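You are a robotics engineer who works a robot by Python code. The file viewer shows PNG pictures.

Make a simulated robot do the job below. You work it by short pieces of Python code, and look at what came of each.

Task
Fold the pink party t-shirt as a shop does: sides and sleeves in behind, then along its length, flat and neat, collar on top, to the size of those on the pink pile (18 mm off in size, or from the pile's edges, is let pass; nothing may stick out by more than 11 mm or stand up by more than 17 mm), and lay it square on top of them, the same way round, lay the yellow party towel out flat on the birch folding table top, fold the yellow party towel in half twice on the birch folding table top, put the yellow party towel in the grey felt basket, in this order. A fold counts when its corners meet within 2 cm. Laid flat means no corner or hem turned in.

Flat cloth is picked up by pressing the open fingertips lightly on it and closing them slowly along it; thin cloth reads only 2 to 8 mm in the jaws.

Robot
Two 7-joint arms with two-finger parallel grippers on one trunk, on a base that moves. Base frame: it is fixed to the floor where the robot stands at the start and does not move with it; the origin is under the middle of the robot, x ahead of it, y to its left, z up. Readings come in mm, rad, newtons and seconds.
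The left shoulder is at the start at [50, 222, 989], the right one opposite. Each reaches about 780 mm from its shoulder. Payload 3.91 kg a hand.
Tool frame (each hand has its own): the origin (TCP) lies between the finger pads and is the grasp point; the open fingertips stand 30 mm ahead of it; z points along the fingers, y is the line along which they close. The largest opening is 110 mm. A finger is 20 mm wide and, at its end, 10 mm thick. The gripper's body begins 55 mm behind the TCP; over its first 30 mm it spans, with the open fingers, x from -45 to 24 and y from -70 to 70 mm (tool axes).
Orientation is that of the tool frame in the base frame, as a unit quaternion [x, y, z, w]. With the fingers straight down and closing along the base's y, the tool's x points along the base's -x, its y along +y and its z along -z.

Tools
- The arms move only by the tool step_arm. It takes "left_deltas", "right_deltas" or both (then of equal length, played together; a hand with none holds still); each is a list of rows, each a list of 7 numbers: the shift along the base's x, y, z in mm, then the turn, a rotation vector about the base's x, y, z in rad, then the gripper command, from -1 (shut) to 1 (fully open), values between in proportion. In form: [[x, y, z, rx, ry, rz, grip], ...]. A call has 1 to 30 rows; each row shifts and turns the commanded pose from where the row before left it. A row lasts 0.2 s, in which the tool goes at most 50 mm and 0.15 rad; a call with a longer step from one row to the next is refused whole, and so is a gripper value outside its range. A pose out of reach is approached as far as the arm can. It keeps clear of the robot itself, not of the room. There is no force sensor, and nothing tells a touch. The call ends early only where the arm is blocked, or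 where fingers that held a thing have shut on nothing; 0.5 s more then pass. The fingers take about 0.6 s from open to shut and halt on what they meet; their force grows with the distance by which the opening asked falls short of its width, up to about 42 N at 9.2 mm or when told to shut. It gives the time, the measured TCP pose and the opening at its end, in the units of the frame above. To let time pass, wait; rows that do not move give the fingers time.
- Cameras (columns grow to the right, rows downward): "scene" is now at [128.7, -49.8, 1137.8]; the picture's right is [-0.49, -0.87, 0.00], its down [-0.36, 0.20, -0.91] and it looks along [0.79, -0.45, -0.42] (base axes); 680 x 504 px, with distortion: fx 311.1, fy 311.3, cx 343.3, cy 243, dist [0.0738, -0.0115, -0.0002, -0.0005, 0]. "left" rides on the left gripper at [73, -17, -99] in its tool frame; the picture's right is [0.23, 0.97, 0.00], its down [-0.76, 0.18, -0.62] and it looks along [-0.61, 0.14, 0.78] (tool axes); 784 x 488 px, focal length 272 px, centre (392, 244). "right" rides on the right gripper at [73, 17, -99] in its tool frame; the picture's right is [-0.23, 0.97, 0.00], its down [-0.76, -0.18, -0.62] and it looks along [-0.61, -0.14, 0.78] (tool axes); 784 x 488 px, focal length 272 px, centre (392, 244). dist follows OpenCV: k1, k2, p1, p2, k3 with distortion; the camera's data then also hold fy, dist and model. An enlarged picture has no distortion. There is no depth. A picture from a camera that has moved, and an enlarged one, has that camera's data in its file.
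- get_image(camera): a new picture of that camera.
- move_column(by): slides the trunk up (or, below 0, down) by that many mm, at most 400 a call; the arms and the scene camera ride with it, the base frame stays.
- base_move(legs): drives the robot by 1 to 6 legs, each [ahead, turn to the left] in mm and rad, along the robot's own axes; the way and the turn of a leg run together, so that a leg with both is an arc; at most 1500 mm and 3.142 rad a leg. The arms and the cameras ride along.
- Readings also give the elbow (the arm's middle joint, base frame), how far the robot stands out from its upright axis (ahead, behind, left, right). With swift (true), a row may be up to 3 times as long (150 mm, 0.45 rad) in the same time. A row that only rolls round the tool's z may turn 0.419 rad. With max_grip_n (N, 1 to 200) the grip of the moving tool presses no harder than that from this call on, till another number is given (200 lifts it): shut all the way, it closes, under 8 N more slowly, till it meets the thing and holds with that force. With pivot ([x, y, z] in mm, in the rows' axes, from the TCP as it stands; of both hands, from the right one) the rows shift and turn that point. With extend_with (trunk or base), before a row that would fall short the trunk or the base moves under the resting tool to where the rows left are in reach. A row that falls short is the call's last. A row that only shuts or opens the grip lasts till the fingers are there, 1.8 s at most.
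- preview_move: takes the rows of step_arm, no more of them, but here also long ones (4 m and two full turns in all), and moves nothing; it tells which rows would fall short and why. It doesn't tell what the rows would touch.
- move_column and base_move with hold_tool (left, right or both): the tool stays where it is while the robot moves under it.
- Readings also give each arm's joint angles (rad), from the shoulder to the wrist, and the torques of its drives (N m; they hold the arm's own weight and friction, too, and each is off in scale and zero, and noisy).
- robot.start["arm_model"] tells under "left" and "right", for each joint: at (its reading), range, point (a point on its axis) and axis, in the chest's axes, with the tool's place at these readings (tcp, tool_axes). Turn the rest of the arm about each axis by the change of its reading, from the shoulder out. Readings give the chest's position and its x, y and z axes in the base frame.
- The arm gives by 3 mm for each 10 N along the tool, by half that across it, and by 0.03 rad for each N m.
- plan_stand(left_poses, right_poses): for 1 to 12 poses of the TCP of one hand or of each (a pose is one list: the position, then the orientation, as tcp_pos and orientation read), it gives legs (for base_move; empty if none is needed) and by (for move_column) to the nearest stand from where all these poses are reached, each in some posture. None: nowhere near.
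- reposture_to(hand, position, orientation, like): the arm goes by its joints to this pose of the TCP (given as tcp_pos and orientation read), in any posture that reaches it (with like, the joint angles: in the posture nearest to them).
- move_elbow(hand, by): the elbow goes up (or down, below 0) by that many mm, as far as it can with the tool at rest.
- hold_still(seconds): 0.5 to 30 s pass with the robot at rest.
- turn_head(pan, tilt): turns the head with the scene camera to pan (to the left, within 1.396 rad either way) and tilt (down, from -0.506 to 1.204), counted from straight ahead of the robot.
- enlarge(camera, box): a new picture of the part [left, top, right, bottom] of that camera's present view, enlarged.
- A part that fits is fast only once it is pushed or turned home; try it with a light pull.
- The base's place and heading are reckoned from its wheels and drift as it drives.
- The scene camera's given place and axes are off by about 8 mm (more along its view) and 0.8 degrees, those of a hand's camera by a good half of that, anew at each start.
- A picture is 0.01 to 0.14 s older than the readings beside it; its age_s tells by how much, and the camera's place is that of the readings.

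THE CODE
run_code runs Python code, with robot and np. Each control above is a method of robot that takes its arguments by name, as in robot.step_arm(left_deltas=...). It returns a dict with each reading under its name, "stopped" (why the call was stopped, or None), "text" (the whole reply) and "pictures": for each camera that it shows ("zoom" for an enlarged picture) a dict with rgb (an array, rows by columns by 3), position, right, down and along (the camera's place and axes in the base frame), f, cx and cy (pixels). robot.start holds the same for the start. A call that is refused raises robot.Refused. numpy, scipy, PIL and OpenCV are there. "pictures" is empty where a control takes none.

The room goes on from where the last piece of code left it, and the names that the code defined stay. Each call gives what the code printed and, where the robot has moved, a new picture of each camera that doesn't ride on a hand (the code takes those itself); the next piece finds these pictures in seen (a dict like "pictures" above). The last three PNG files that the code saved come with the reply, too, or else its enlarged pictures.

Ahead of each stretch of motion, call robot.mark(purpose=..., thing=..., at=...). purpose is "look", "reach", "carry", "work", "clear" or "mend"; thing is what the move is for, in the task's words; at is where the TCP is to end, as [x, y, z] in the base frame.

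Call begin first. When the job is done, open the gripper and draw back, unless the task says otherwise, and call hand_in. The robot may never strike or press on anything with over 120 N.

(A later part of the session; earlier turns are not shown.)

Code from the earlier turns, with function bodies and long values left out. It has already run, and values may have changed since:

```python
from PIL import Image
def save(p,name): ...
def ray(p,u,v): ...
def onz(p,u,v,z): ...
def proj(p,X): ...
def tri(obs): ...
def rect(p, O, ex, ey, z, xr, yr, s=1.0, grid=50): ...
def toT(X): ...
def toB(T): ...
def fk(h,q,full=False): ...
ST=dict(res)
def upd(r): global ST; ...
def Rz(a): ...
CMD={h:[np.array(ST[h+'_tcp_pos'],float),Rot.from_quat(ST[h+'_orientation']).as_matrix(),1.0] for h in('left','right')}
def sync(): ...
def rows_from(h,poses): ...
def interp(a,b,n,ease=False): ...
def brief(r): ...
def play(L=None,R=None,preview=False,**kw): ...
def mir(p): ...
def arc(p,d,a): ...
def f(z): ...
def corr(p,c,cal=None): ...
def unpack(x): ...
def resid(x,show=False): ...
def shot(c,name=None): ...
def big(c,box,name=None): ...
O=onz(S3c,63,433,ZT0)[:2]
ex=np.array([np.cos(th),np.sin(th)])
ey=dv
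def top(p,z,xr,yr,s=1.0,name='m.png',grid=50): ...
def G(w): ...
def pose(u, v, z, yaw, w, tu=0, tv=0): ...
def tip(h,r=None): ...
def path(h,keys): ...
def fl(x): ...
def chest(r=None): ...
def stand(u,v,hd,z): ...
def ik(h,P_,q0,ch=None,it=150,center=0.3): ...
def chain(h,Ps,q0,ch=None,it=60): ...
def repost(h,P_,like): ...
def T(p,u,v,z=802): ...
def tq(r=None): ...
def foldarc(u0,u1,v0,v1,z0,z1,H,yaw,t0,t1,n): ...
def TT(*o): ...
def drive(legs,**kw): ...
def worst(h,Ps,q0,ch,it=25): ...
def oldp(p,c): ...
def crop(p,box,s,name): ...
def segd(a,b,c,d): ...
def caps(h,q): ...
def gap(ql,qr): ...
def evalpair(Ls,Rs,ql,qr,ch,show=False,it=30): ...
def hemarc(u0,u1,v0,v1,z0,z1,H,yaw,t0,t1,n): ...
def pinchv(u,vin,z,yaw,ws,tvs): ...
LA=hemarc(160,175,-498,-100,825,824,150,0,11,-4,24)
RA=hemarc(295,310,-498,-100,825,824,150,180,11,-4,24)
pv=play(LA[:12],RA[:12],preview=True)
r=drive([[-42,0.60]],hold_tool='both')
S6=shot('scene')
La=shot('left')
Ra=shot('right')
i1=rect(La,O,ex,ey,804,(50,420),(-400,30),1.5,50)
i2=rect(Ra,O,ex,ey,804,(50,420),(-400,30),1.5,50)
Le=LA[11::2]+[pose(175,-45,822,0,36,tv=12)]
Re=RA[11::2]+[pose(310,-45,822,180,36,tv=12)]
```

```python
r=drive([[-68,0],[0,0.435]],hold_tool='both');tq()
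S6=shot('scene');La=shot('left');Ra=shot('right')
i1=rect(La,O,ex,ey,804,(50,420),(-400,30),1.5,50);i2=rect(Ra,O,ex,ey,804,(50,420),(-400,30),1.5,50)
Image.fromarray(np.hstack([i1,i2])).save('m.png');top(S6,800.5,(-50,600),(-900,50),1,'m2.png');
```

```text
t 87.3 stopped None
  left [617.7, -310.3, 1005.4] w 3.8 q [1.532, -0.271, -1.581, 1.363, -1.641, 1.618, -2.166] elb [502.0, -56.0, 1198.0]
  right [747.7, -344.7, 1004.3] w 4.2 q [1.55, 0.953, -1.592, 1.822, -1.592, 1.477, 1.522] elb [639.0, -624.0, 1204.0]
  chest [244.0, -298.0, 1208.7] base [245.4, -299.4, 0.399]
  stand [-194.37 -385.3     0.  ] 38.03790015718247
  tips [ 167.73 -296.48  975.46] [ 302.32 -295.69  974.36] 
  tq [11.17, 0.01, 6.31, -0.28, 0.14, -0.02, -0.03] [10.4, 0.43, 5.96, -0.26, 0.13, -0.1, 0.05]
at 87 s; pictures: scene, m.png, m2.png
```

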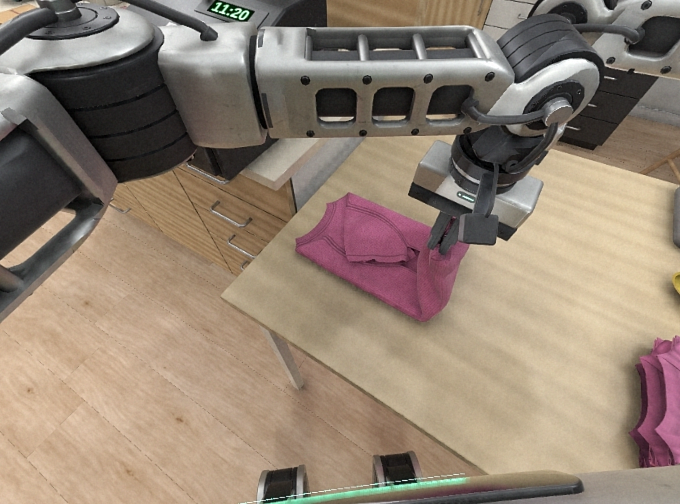

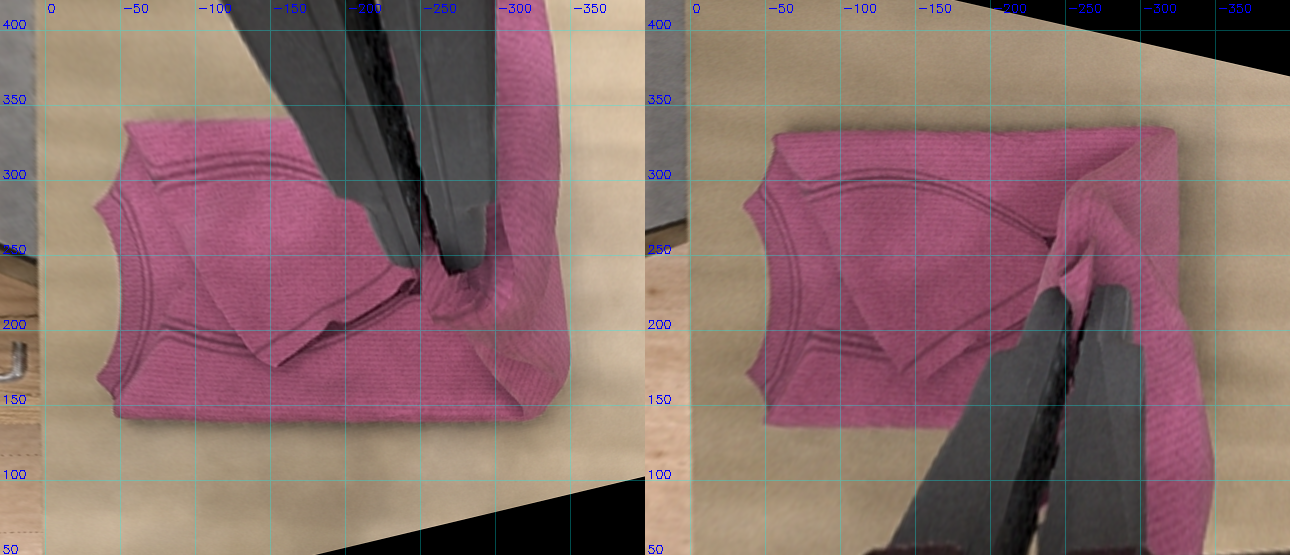

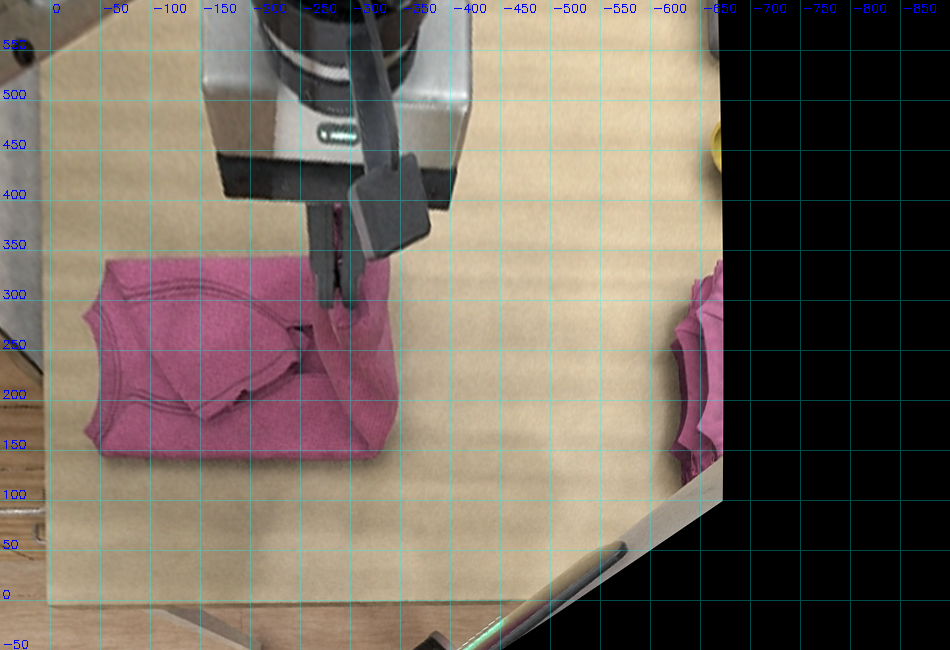

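```python
LA=hemarc(165,170.5,-498,-98,825,822,150,0,11,-6,24);RA=hemarc(300,305.5,-498,-98,825,822,150,180,11,-6,24)
pv=play(LA[12:],RA[12:],preview=True)
if 'every row' in pv['text']:
    robot.mark(purpose='work',thing='pink party t-shirt',at=fl(LA[-1][0]))
    r=play(LA[12:],RA[12:]);tq()
    S6=big('scene',[250,130,500,350]);La=shot('left','l.png');Ra=shot('right','r.png')
    i1=rect(La,O,ex,ey,810,(100,400),(-350,0),1.2,50);i2=rect(Ra,O,ex,ey,810,(100,400),(-350,0),1.2,50);i3=rect(S6,O,ex,ey,810,(100,400),(-350,0),1.2,50)
    Image.fromarray(np.hstack([i1,i2,i3])).save('m.png')
```

```text
every row is in reach
 err left [-0.08 -0.78  0.06] [ 0. -0. -0.]
 err right [-0.07  0.16 -0.04] [ 0. -0. -0.]
t 90.1 stopped None
  left [673.5, -115.4, 851.9] w 3.8 q [1.257, 0.176, -1.667, 1.215, -1.717, 1.285, -2.745] elb [451.0, 65.0, 1115.0]
  right [803.8, -149.8, 851.8] w 4.0 q [1.285, -0.103, -1.67, 0.351, -1.651, 1.375, 1.148] elb [616.0, -329.0, 1124.0]
  chest [243.8, -298.1, 1208.8] base [245.4, -299.4, 0.399]
  tips [170.61 -98.72 822.06] [305.37 -97.81 821.96] 
  tq [13.74, -0.25, 5.41, 1.13, 0.24, -0.06, -0.01] [15.42, -0.41, 1.45, 0.2, -0.04, -0.08, 0.16]
at 90 s; pictures: scene, l.png, r.png, m.png
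```

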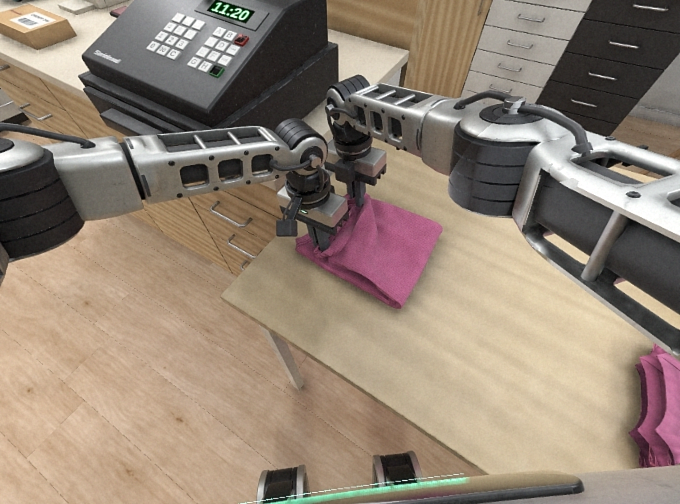

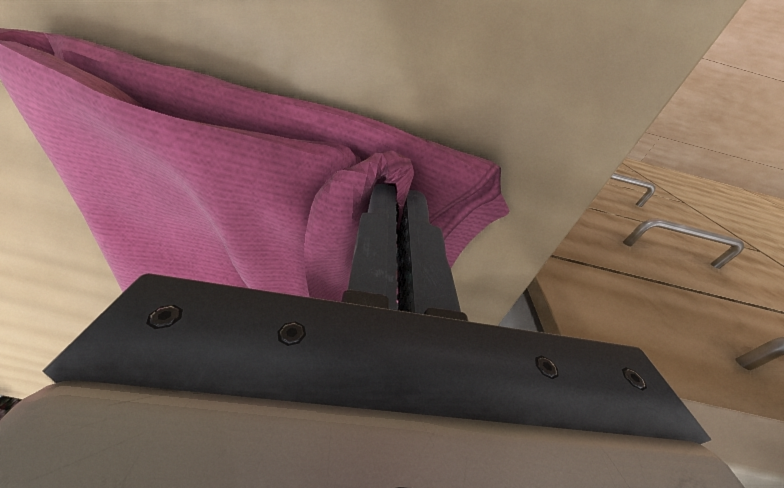

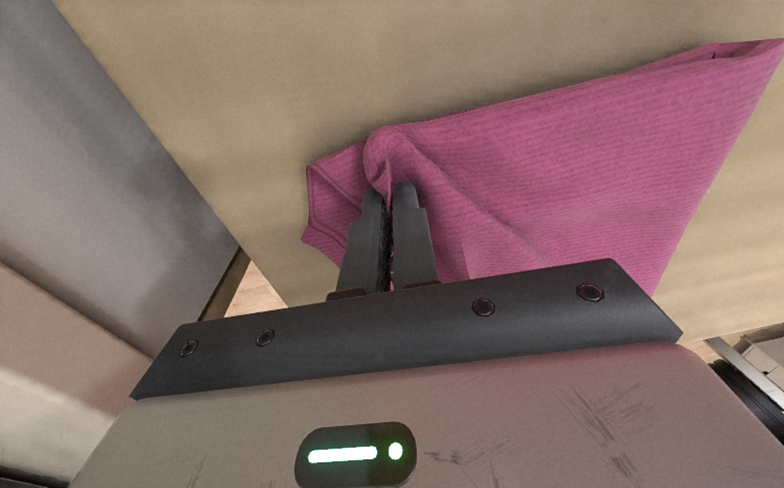

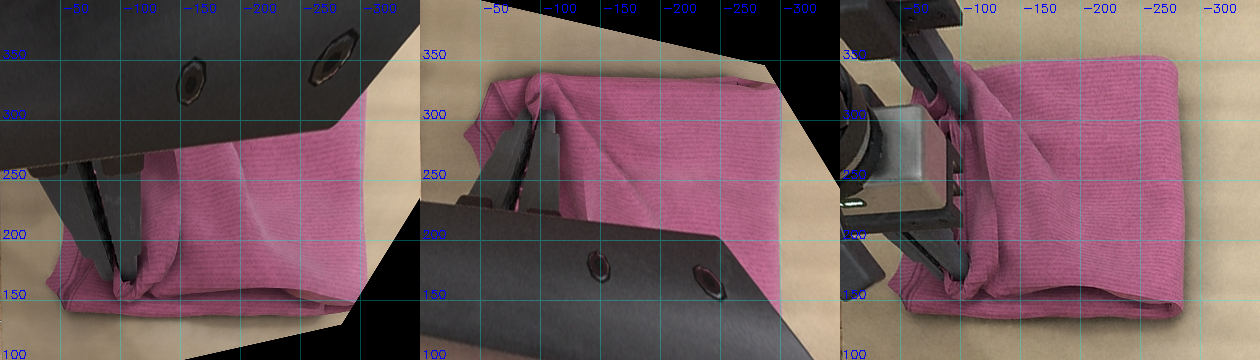

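```python
Za=big('scene',[280,180,450,320],'z1.png');Zb=big('left',[200,90,540,310],'z2.png');Zc=big('right',[270,90,610,310],'z3.png')
```

```text
at 90 s; pictures: z1.png, z2.png, z3.png
```

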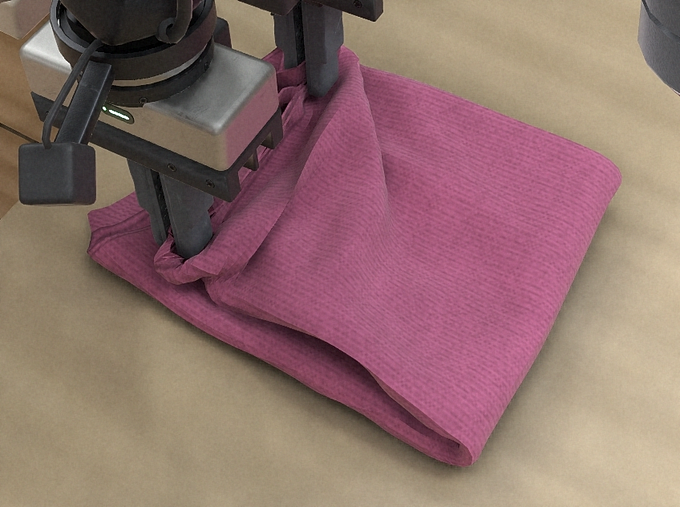

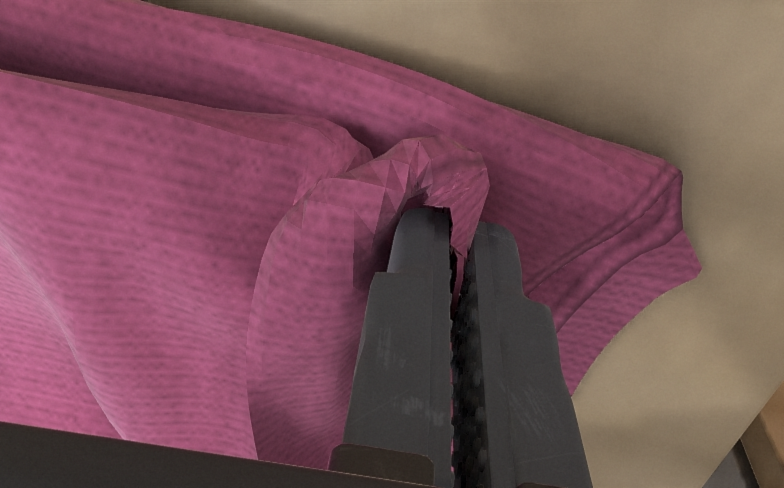

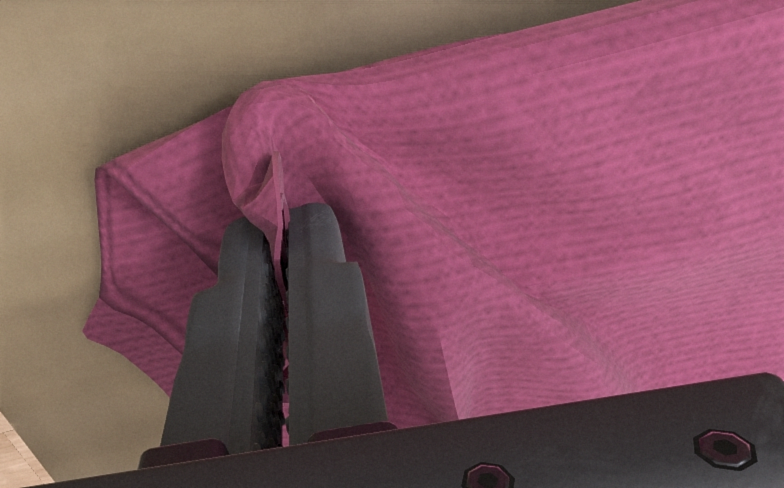

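```python
Lp=path('left',[(pose(169,-86,832,0,0,tv=-3),3),(pose(168.5,-74,829,0,0,tv=0),3)]);Rp=path('right',[(pose(305.5,-86,832,180,0,tv=-3),3),(pose(305.5,-75,829,180,0,tv=0),3)])
pv=play(Lp,Rp,preview=True)
if 'every row' in pv['text']:
    r=play(Lp,Rp);tq()
    Za=big('scene',[280,180,450,320],'z1.png');La=shot('left','l.png');Ra=shot('right')
    i1=rect(La,O,ex,ey,810,(100,400),(-350,0),1.2,50);i2=rect(Ra,O,ex,ey,810,(100,400),(-350,0),1.2,50);i3=rect(Za,O,ex,ey,810,(100,400),(-350,0),1.2,50)
    Image.fromarray(np.hstack([i1,i2,i3])).save('m.png')
```

```text
every row is in reach
 err left [-0.61 -0.14 -0.1 ] [-0. -0.  0.]
 err right [ 0.03 -0.51  0.4 ] [ 0.  0. -0.]
t 91.7 stopped None
  left [676.5, -94.1, 858.9] w 3.8 q [1.297, 0.192, -1.705, 1.248, -1.773, 1.312, -2.704] elb [452.0, 70.0, 1126.0]
  right [809.1, -131.3, 859.4] w 4.0 q [1.297, -0.07, -1.639, 0.415, -1.637, 1.304, 1.168] elb [622.0, -337.0, 1127.0]
  chest [243.9, -298.0, 1208.7] base [245.4, -299.4, 0.399]
  tips [168.   -74.29 828.9 ] [305.54 -75.5  829.4 ] 
  tq [14.11, 0.45, 5.61, 0.9, 0.13, 0.05, -0.03] [15.11, -1.63, 2.21, 0.0, 0.15, -0.27, 0.08]
at 92 s; pictures: scene, z1.png, l.png, m.png
```

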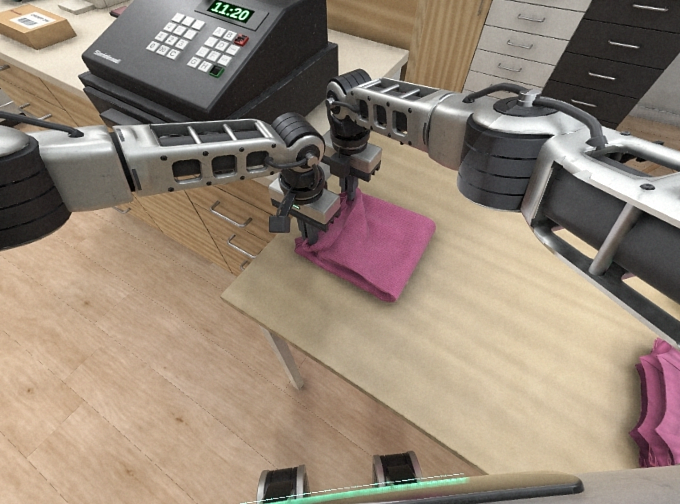

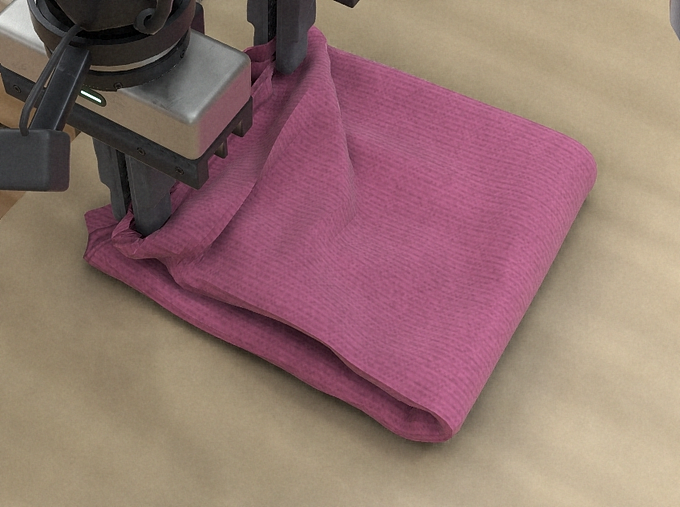

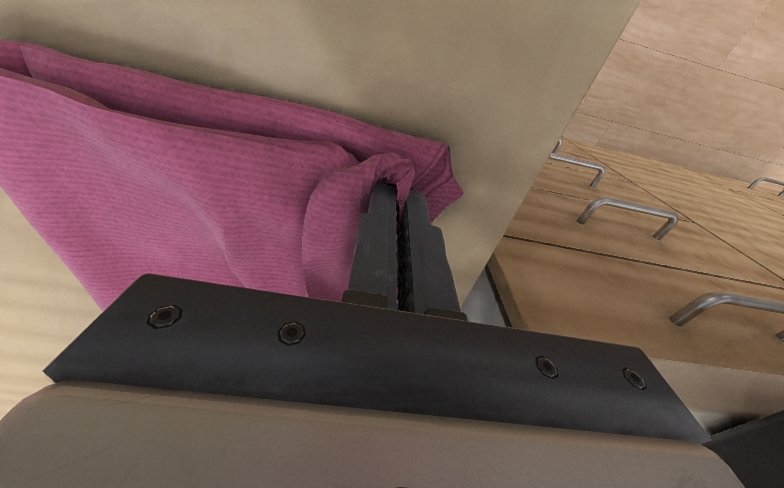

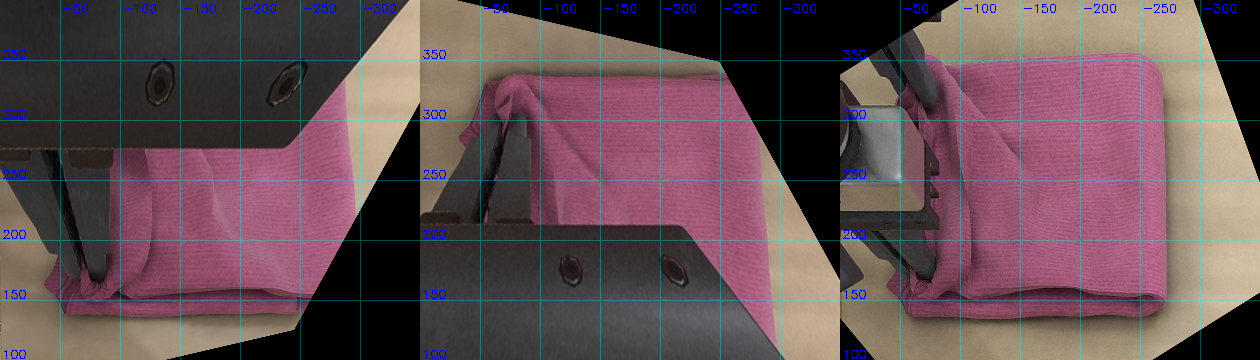

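```python
robot.mark(purpose='mend',thing='pink party t-shirt',at=fl(pose(167,-95,822,0,0,tv=-6)[0]))
Lp=path('left',[(pose(167,-96,821,0,0,tv=-6),5)]);Rp=path('right',[(pose(305,-96,821,180,0,tv=-6),5)])
r=play(Lp,Rp)
Za=big('scene',[280,180,450,320]);i3=rect(Za,O,ex,ey,810,(100,400),(-350,0),1.6,50)
robot.mark(purpose='clear',thing='pink party t-shirt',at=fl(pose(167,-70,850,0,36)[0]))
Lp=path('left',[(pose(167,-84,824,0,30,tv=-3),4),(pose(167,-76,850,0,36,tv=0),3)]);Rp=path('right',[(pose(305,-84,824,180,30,tv=-3),4),(pose(305,-76,850,180,36,tv=0),3)])
r=play(Lp,Rp);tq()
Za=big('scene',[280,180,450,320],'z1.png');La=shot('left','l.png');Ra=shot('right')
i1=rect(Za,O,ex,ey,810,(100,400),(-350,0),1.6,50)
Image.fromarray(np.hstack([i3,i1])).save('m.png')
```

```text
err left [ 0.07 -0.13  0.76] [ 0. -0.  0.]
 err right [-0.11  0.4   0.66] [-0.  0. -0.]
t 93.1 stopped None
  left [670.8, -111.9, 851.6] w 3.8 q [1.257, 0.194, -1.67, 1.236, -1.721, 1.279, -2.737] elb [449.0, 69.0, 1116.0]
  right [803.8, -147.5, 851.5] w 4.0 q [1.281, -0.145, -1.667, 0.271, -1.648, 1.375, 1.108] elb [609.0, -318.0, 1123.0]
  chest [243.9, -298.2, 1208.7] base [245.4, -299.4, 0.399]
 err left [-0.24 -0.4   0.7 ] [ 0.01 -0.   -0.  ]
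 err right [ 0.17 -0.68  0.5 ] [ 0.  0. -0.]
t 95.0 stopped None
  left [674.9, -95.9, 880.7] w 36.5 q [1.335, 0.206, -1.691, 1.299, -1.756, 1.353, -2.677] elb [453.0, 75.0, 1138.0]
  right [808.5, -132.3, 880.5] w 37.0 q [1.337, -0.009, -1.641, 0.548, -1.637, 1.339, 1.236] elb [634.0, -351.0, 1138.0]
  chest [244.0, -298.2, 1208.7] base [245.4, -299.4, 0.399]
  tips [166.85 -76.27 850.7 ] [305.34 -76.61 850.5 ] 
  tq [14.28, -0.2, 5.91, 0.18, 0.18, 0.04, -0.03] [15.52, -1.02, 2.54, 0.12, 0.06, -0.06, 0.13]
at 95 s; pictures: scene, z1.png, l.png, m.png
```

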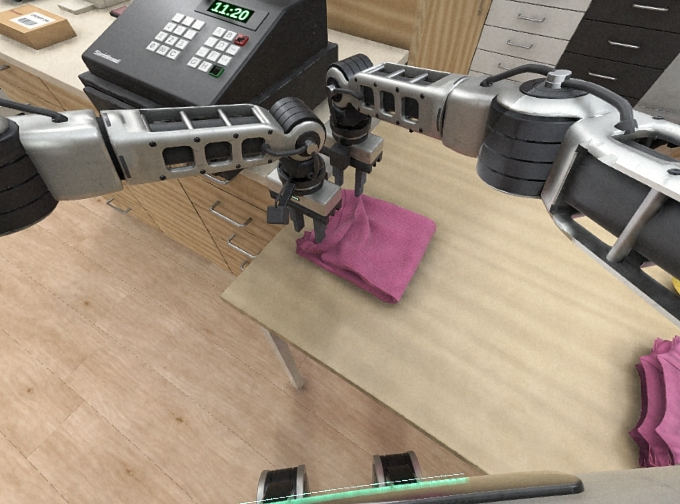

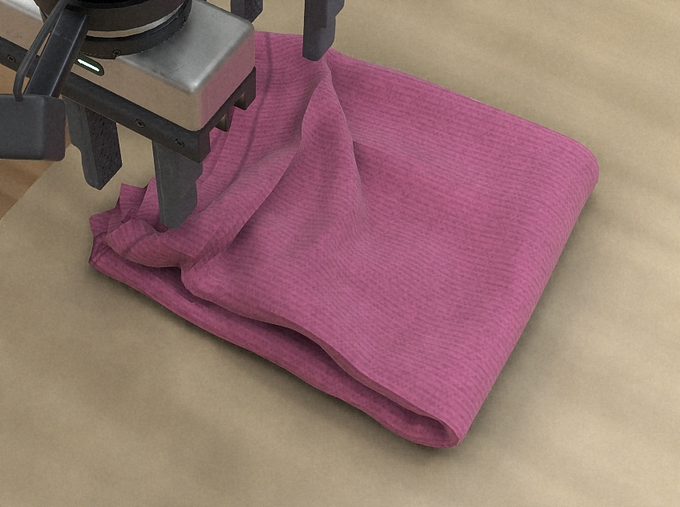

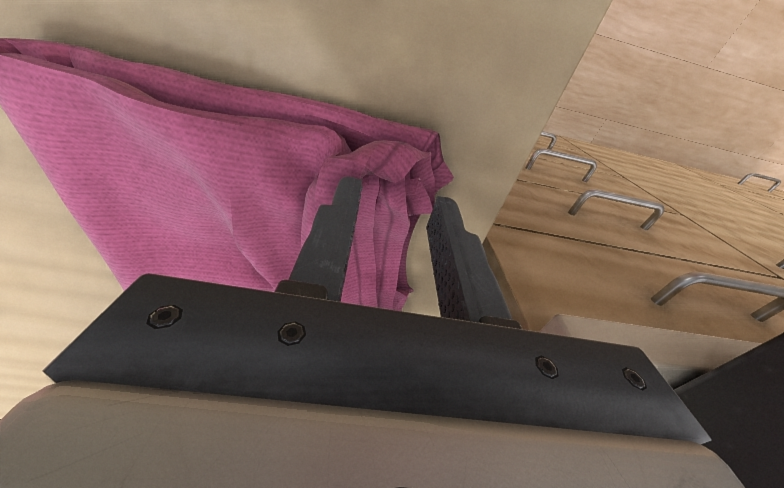

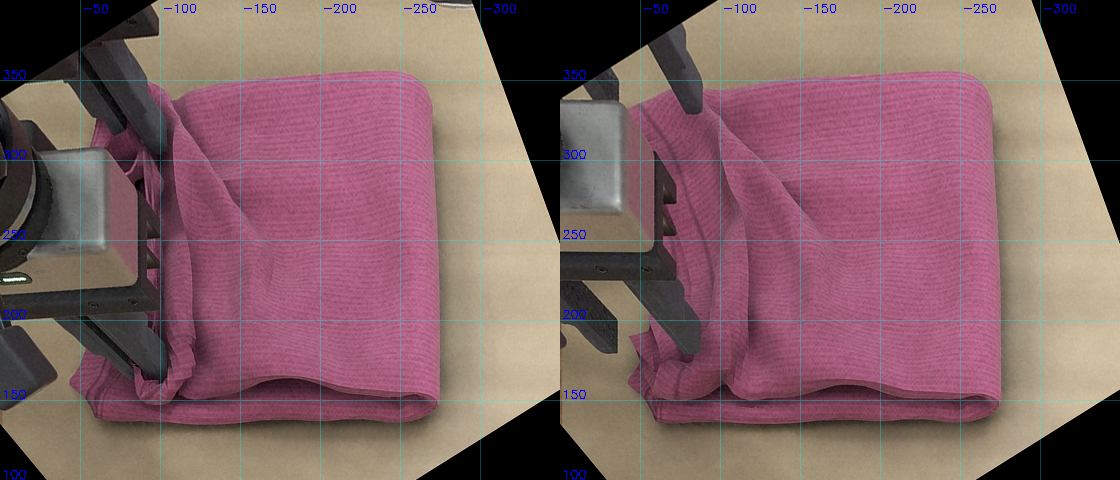

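```python
Zb=big('left',[0,20,500,330],'z2.png');Zc=big('right',[284,20,784,330],'z3.png');Za=big('scene',[285,185,445,310],'z1.png')
```

```text
at 95 s; pictures: z2.png, z3.png, z1.png
```

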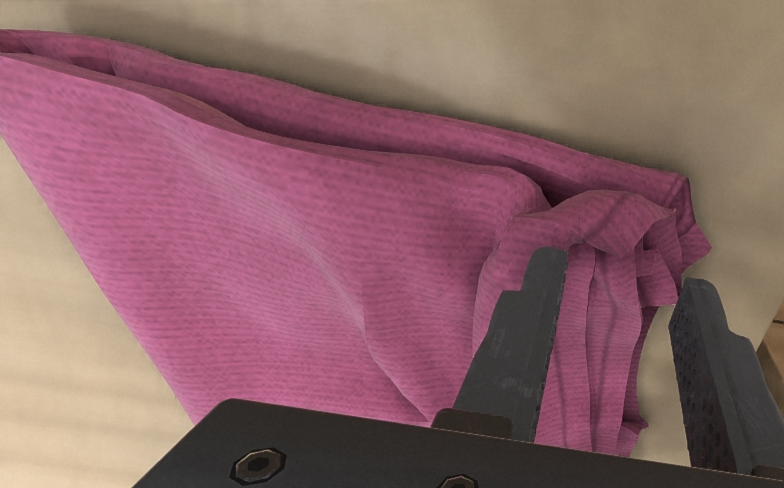

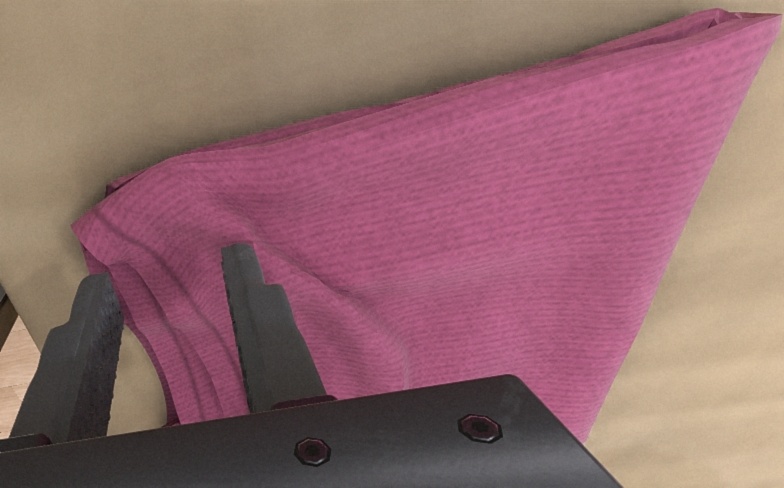

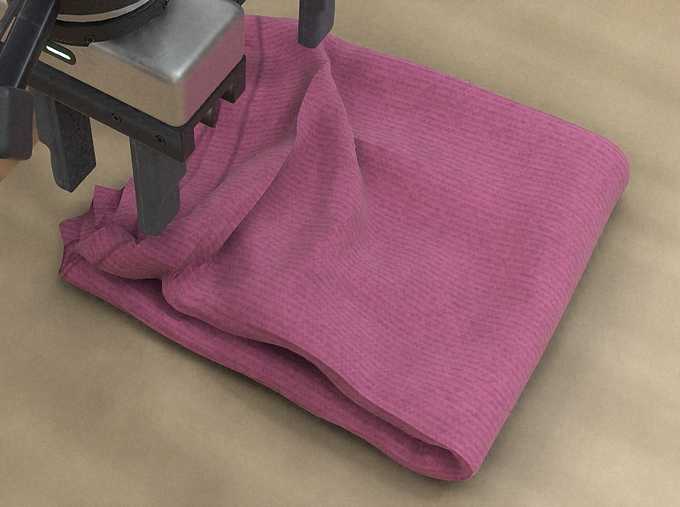

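```python
print('hem corner',TT((Za,80,250),(Zb,675,210)),'flap',TT((Za,97,186),(Zb,675,305)),'\nneck',TT((Za,58,222),(Zb,711,248)),'sh',TT((Za,58,275),(Zb,688,176)),'kink',TT((Za,162,280),(Zb,550,207)))
print('far hem corner',T(Zc,70,230,815),'far sh',T(Zc,107,184,805))
Lp=path('left',[(pose(176,-74,850,0,0,tv=-5),10),(pose(176,-72,850,0,0,tv=-5),3),(pose(176,-72,809,0,0,tv=-5),5,1)])
Rp=path('right',[(pose(303,-190,865,-170,60,tv=8),3),(pose(238,-224,850,-90,110,tv=18),10),(pose(238,-224,811,-90,110,tv=18),5,1)])
print(evalpair(Lp[::2],Rp[::2],ST['left_joint angles'],ST['right_joint angles'],chest(),it=15))
pv=play(Lp,Rp,preview=True)
```

```text
hem corner (array([152.7, -58.9, 808.5]), [1.7, 1.7]) flap (array([187.9, -46.8, 815.3]), [1.1, 1.1]) 
neck (array([166.5, -35.7, 800. ]), [0.0, 0.0]) sh (array([139.7, -56. , 802. ]), [0.2, 0.2]) kink (array([ 158.8, -105.6,  813.5]), [0.3, 0.3])
far hem corner [318.8 -38.9 815. ] far sh [329.88 -57.03 805.  ]
err 0 margin 0.18 L7@8 gap 53
every row is in reach
at 95 s; pictures: scene
```

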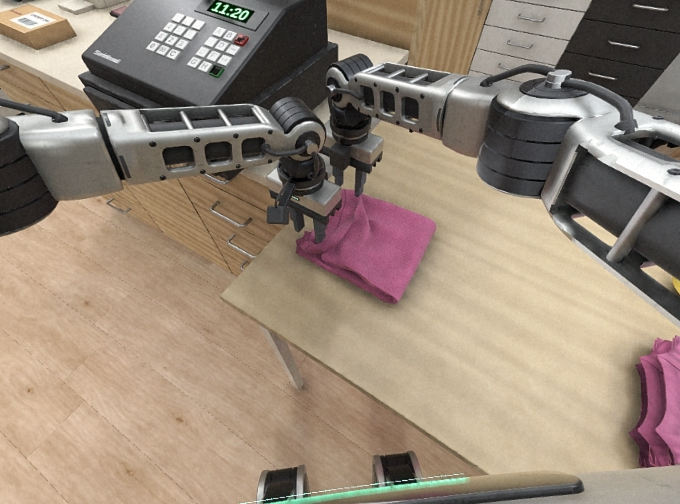

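```python
Lp=path('left',[(pose(174,-73,850,0,0,tv=-5),10),(pose(174,-71,849,0,0,tv=-5),3),(pose(174,-71,807.5,0,0,tv=-5),5,1)])
robot.mark(purpose='mend',thing='pink party t-shirt',at=fl(Rp[-1][0]))
r=play(Lp,Rp);tq()
Za=big('scene',[280,180,470,330],'z1.png');shot('left','l.png');shot('right','r.png');
```

```text
err left [-0.29 -0.02  1.11] [ 0.  0. -0.]
 err right [-0.19 -0.43  2.07] [-0. -0. -0.]
t 99.0 stopped None
  left [683.6, -90.0, 838.5] w 0.0 q [1.244, 0.176, -1.676, 1.122, -1.714, 1.267, -2.836] elb [450.0, 65.0, 1112.0]
  right [702.3, -266.3, 841.6] w 110.0 q [1.285, 0.787, -1.838, 1.794, -1.976, 0.862, 0.236] elb [649.0, -583.0, 1141.0]
  chest [243.6, -298.1, 1208.8] base [245.4, -299.4, 0.399]
  tips [173.63 -71.03 808.61] [ 238.01 -224.47  813.07] 
  tq [13.05, -0.12, 4.69, 0.95, 0.05, -0.12, 0.03] [9.28, 0.41, 4.26, 0.92, -0.03, -0.35, 0.08]
at 99 s; pictures: scene, z1.png, l.png, r.png
```

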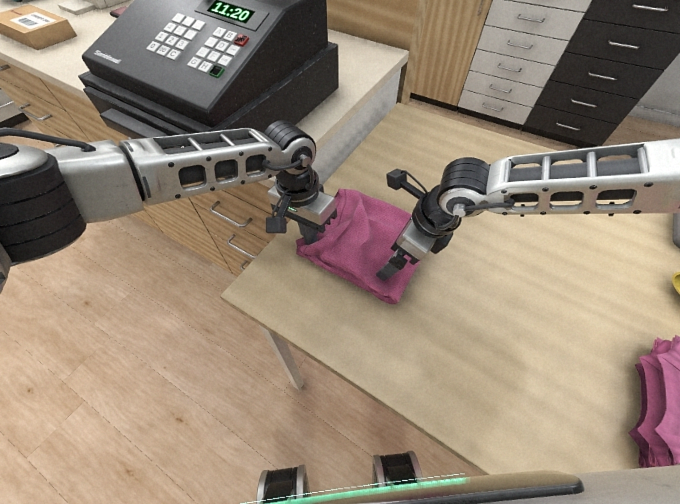

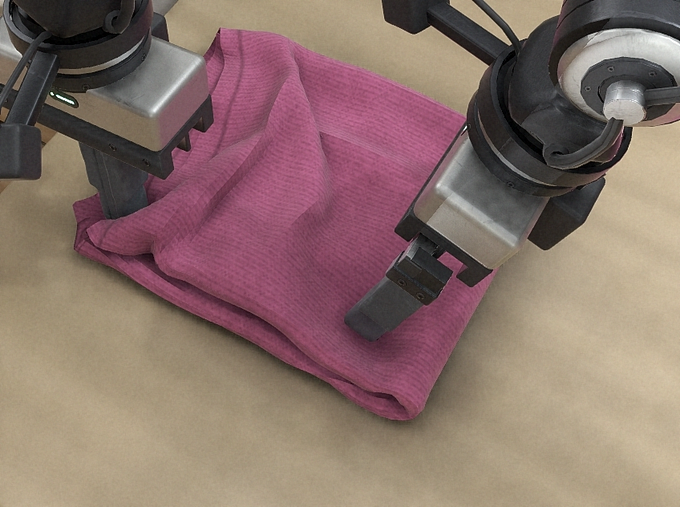

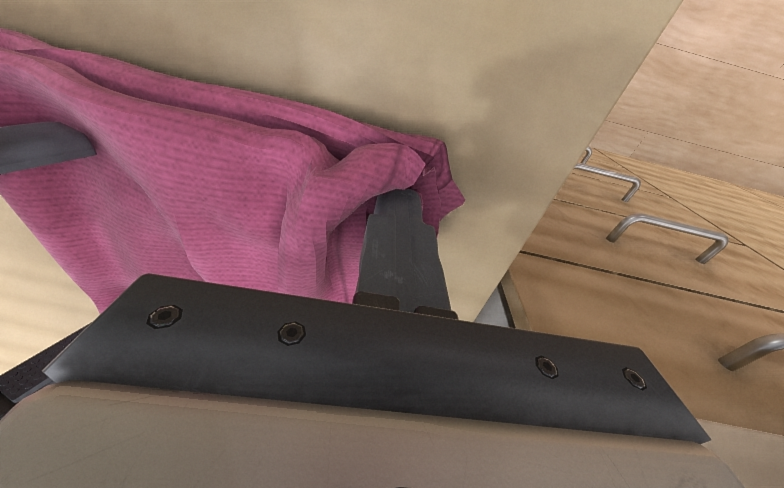

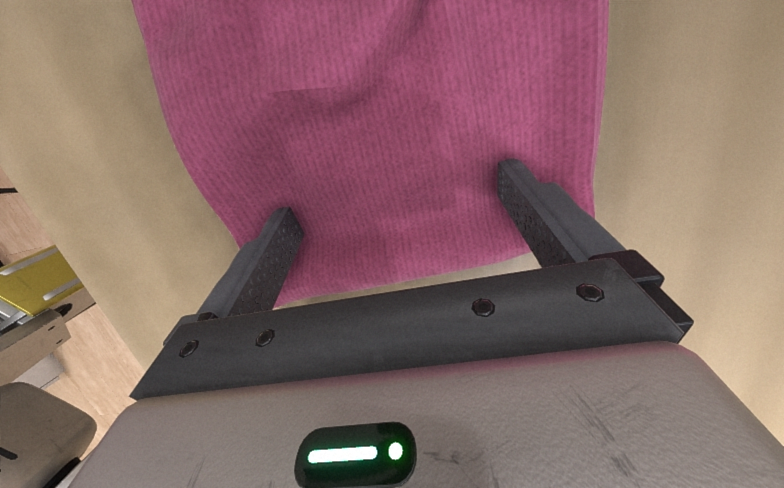

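```python
def maps(name='m.png',z=810,xr=(100,400),yr=(-350,0),s=1.6,box=[270,170,480,335]):
    global Za
    Za=big('scene',box,'z1.png');return top(Za,z,xr,yr,s,name)
Lp=path('left',[(pose(174,-71,805.5,0,0,tv=-5),1),(pose(174,-71,805.5,0,0,tv=-5),5)])
Rp=path('right',[(pose(238,-224,811.7,-90,110,tv=18),1),(pose(237,-241,811.7,-90,110,tv=18),5)])
r=play(Lp,Rp);tq();maps();shot('left','l.png');
```

```text
err left [-0.49 -0.12  2.01] [ 0.  0. -0.]
 err right [-0.08  0.51  1.37] [ 0. -0. -0.]
t 100.7 stopped None
  left [683.4, -90.1, 837.4] w 0.0 q [1.243, 0.176, -1.676, 1.122, -1.714, 1.264, -2.836] elb [450.0, 65.0, 1111.0]
  right [697.0, -281.5, 841.6] w 110.0 q [1.279, 0.84, -1.843, 1.841, -1.995, 0.855, 0.236] elb [643.0, -598.0, 1142.0]
  chest [243.5, -298.1, 1208.7] base [245.4, -299.4, 0.399]
  tips [173.47 -71.18 807.51] [ 236.87 -240.44  813.09] 
  tq [12.63, 0.23, 4.39, 0.25, 0.1, -0.04, 0.0] [8.47, 2.06, 3.59, 1.29, 0.15, 0.0, 0.08]
at 101 s; pictures: scene, z1.png, m.png, l.png
```

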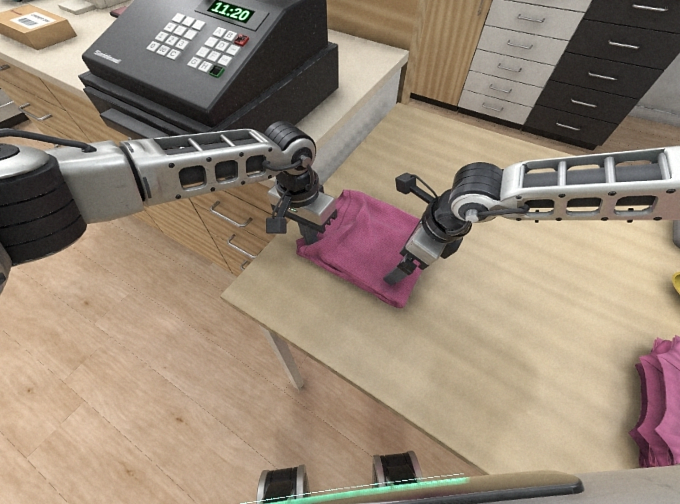

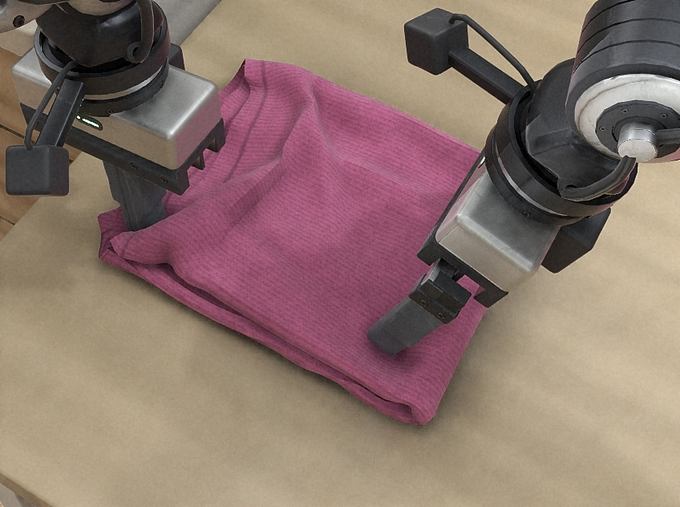

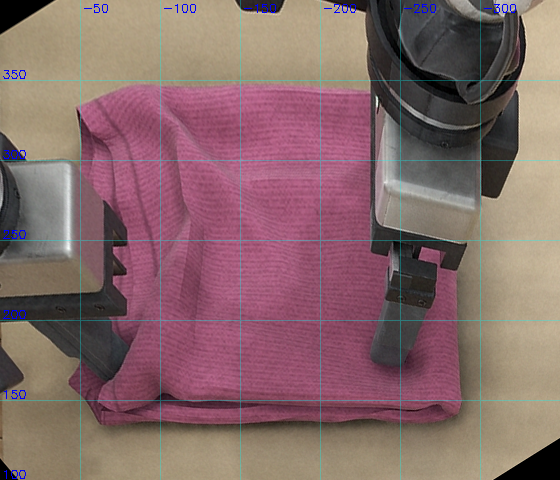

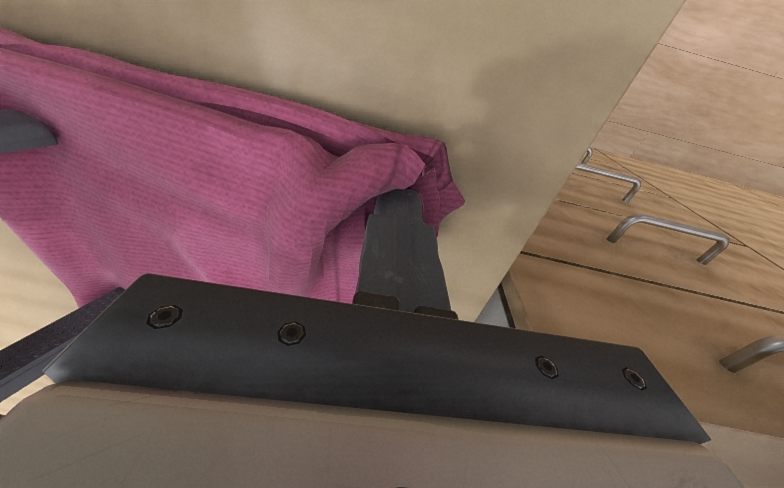

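```python
Rp=path('right',[(pose(235.5,-251,811.7,-90,110,tv=18),4)])
r=play(None,Rp);tq();maps();shot('left','l.png');
```

```text
err right [-0.11  0.77  1.17] [ 0. -0. -0.]
t 102.1 stopped None
  left [683.4, -90.2, 837.4] w 0.0 q [1.243, 0.176, -1.676, 1.122, -1.714, 1.264, -2.836] elb [450.0, 65.0, 1111.0]
  right [692.9, -290.5, 841.4] w 110.0 q [1.274, 0.871, -1.847, 1.871, -2.009, 0.852, 0.239] elb [640.0, -607.0, 1143.0]
  chest [243.6, -298.1, 1208.7] base [245.4, -299.4, 0.399]
  tips [173.49 -71.28 807.51] [ 235.27 -250.2   812.89] 
  tq [12.78, 0.43, 4.39, 0.58, 0.11, -0.01, -0.03] [8.24, 2.03, 3.27, 1.31, 0.19, 0.11, 0.12]
at 102 s; pictures: scene, z1.png, m.png, l.png
```

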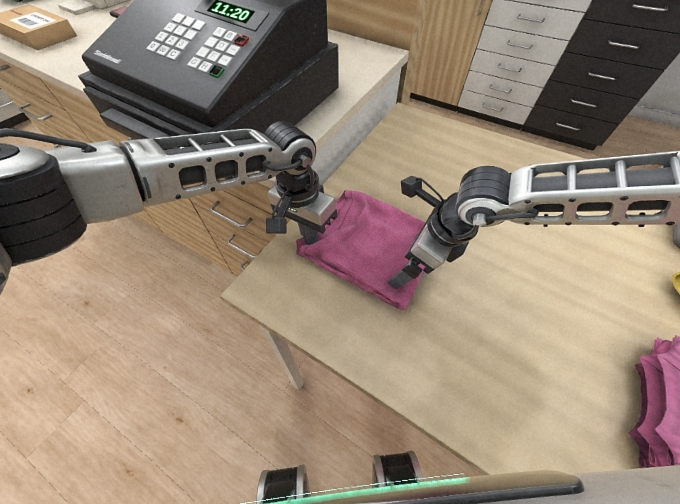

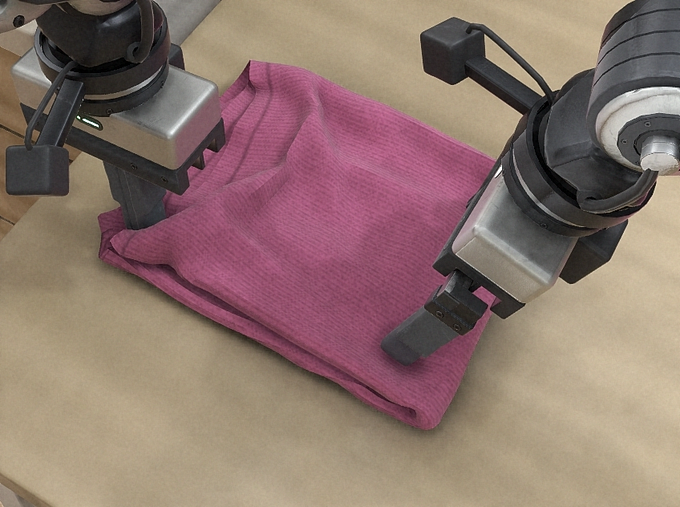

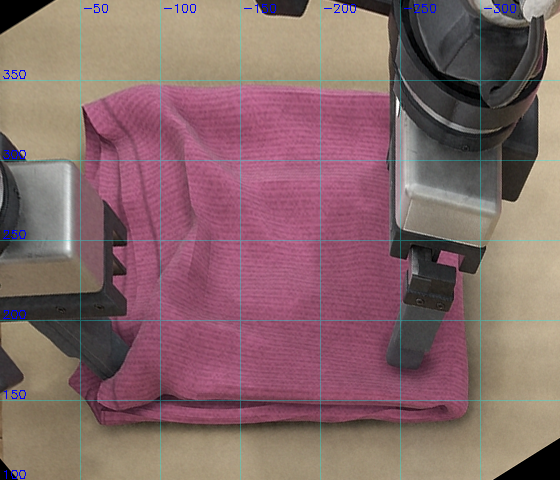

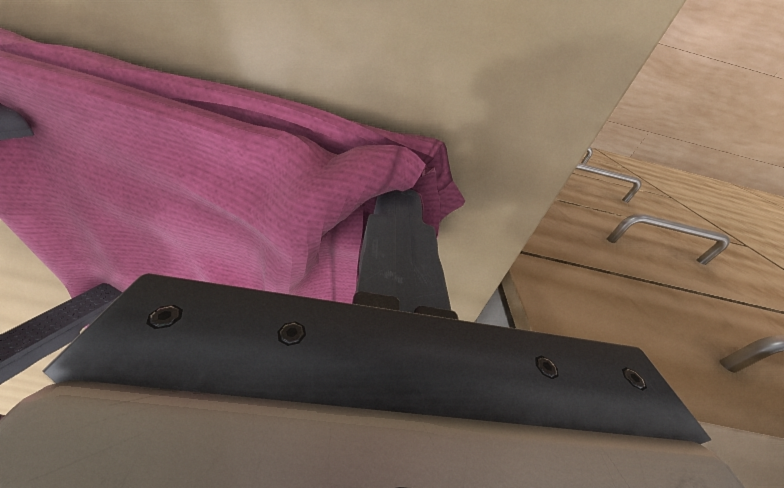

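```python
Lp=path('left',[(pose(173,-59,806.5,0,0,tv=-4),4),(pose(173,-60,850,0,0,tv=-2),2),(pose(150,-120,950,0,30),4,1)])
Rp=path('right',[(pose(235,-239,811.7,-90,110,tv=18),4),(pose(235,-239,850,-90,110,tv=16),2),(pose(270,-340,950,-110,70,tv=10),4,1)])
pv=play(Lp,Rp,preview=True)
if 'every row' in pv['text']:
    r=play(Lp,Rp);tq();maps();shot('left','l.png')
```

```text
every row is in reach
 err left [-0.72  0.51  1.1 ] [ 0.  0. -0.]
 err right [-0.37 -0.52  0.96] [ 0.  0. -0.]
t 108.3 stopped None
  left [646.5, -133.0, 981.1] w 30.0 q [1.496, 0.229, -1.599, 1.541, -1.642, 1.525, -2.487] elb [457.0, 84.0, 1186.0]
  right [703.7, -382.8, 980.5] w 70.2 q [1.583, 1.197, -1.733, 2.087, -1.639, 1.26, 0.335] elb [597.0, -684.0, 1207.0]
  chest [244.1, -298.0, 1208.9] base [245.4, -299.4, 0.399]
  tips [ 149.12 -119.7   951.1 ] [ 269.71 -340.52  950.97] 
  tq [13.58, 0.37, 6.37, 0.47, 0.1, -0.01, 0.02] [8.04, 0.03, 5.42, 0.16, 0.06, -0.28, 0.14]
at 108 s; pictures: scene, z1.png, m.png, l.png
```

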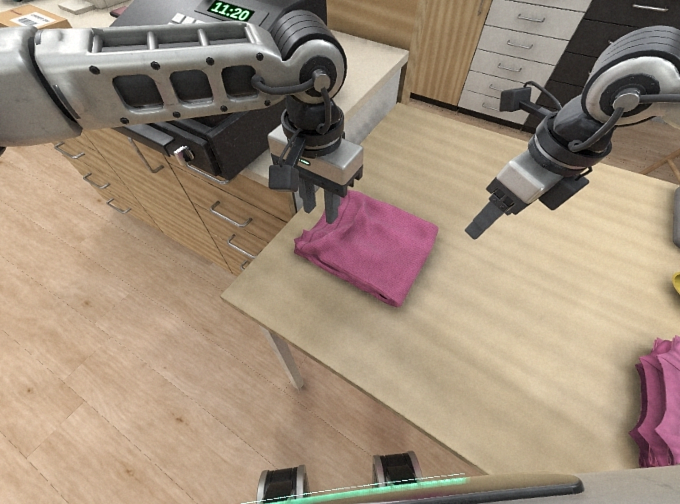

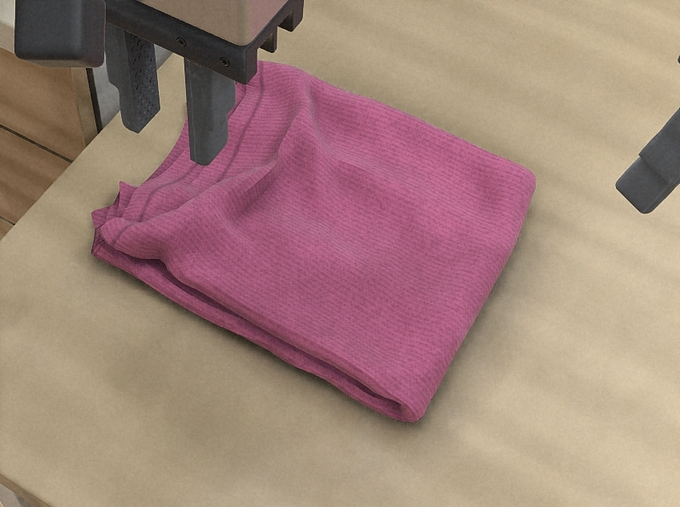

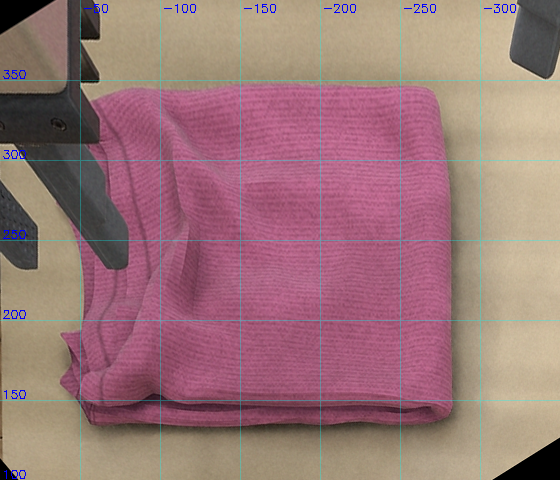

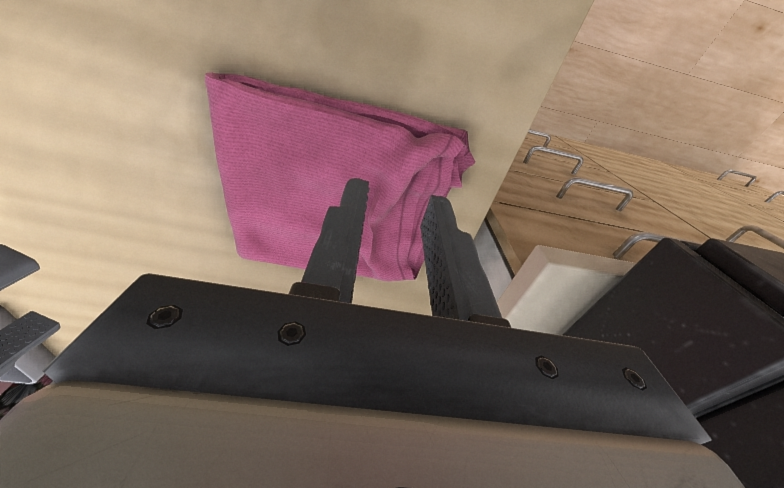

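```python
import time
qLf=[1.4,0.5,-1.6,1.6,1.5,-1.5,1.0];qRf=[1.4,0.8,-1.6,1.7,1.5,-1.2,-1.6]
def pick(t): 
    return [pose(172,-275,826,0,40,tv=t),pose(172,-230,930,0,0,tv=25),pose(172,-230,1085,0,0)],[pose(303,-272,826,180,40,tv=t),pose(303,-230,930,180,0,tv=25),pose(303,-230,1085,180,0)]
t0=time.time()
for t in(45,55):
  A_,B_=pick(t)
  for (u_,v_,hd,z) in [(-194,-385,0,1209),(-194,-385,12,1209),(-194,-385,22,1209),(-194,-385,12,1240),(-190,-480,25,1209),(-190,-480,35,1209),(-200,-560,35,1209),(-200,-560,45,1209),(-200,-620,45,1209),(-200,-620,55,1209)]:
    print(t,u_,v_,hd,z,evalpair(A_,B_,qLf,qRf,stand(u_,v_,hd,z),it=25))
print(time.time()-t0)
```

```text
45 -194 -385 0 1209 err 69 margin 0.03 R2@2 gap 4
45 -194 -385 12 1209 err 0 margin 0.15 L2@0 gap 18
45 -194 -385 22 1209 err 7 margin 0.00 L2@0 gap 28
45 -194 -385 12 1240 err 0 margin 0.14 L2@0 gap 15
45 -190 -480 25 1209 err 0 margin 0.20 L2@0 gap 33
45 -190 -480 35 1209 err 0 margin 0.04 L2@0 gap 40
45 -200 -560 35 1209 err 9 margin 0.00 R4@2 gap 18
45 -200 -560 45 1209 err 0 margin 0.03 L2@0 gap 40
45 -200 -620 45 1209 err 20 margin 0.00 R4@2 gap 23
45 -200 -620 55 1209 err 82 margin 0.00 L2@0 gap 39
55 -194 -385 0 1209 err 43 margin 0.00 R2@2 gap -9
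55 -194 -385 12 1209 err 0 margin 0.04 L6@0 gap 4
55 -194 -385 22 1209 err 68 margin 0.00 L2@0 gap 26
55 -194 -385 12 1240 err 0 margin 0.03 L2@0 gap -0
55 -190 -480 25 1209 err 0 margin 0.08 L6@0 gap 29
55 -190 -480 35 1209 err 20 margin 0.00 L2@0 gap 40
55 -200 -560 35 1209 err 9 margin 0.00 R4@2 gap 18
55 -200 -560 45 1209 err 46 margin 0.00 L2@0 gap 40
55 -200 -620 45 1209 err 20 margin 0.00 R4@2 gap 23
55 -200 -620 55 1209 err 132 margin 0.00 L2@0 gap 39
0.817551851272583
at 108 s; pictures: none, as the robot has not moved
```

```python
def lay(t):
    ks=[(-610,1110,0),(-680,1030,10),(-760,940,20),(-850,875,t),(-890,895,t)]
    return [pose(263,v,z,180,0,tv=a) for v,z,a in ks],[pose(133,v,z,0,0,tv=a) for v,z,a in ks]
qLf2=[1.4,0.3,-1.6,1.3,1.5,-1.5,-1.3];qRf2=[1.4,0.3,-1.6,1.5,1.5,-1.5,1.0]
for t in(25,40):
  A_,B_=lay(t)
  for (u_,v_) in [(-194,-385),(-190,-480),(-190,-560),(-200,-640),(-200,-720),(-200,-800)]:
    for hd in(-60,-50,-40,-30,-20):
      s=evalpair(A_,B_,qLf2,qRf2,stand(u_,v_,hd,1230),it=25)
      if int(s.split()[1])<25:print(t,u_,v_,hd,s)
```

```text
at 108 s; pictures: none, as the robot has not moved
```

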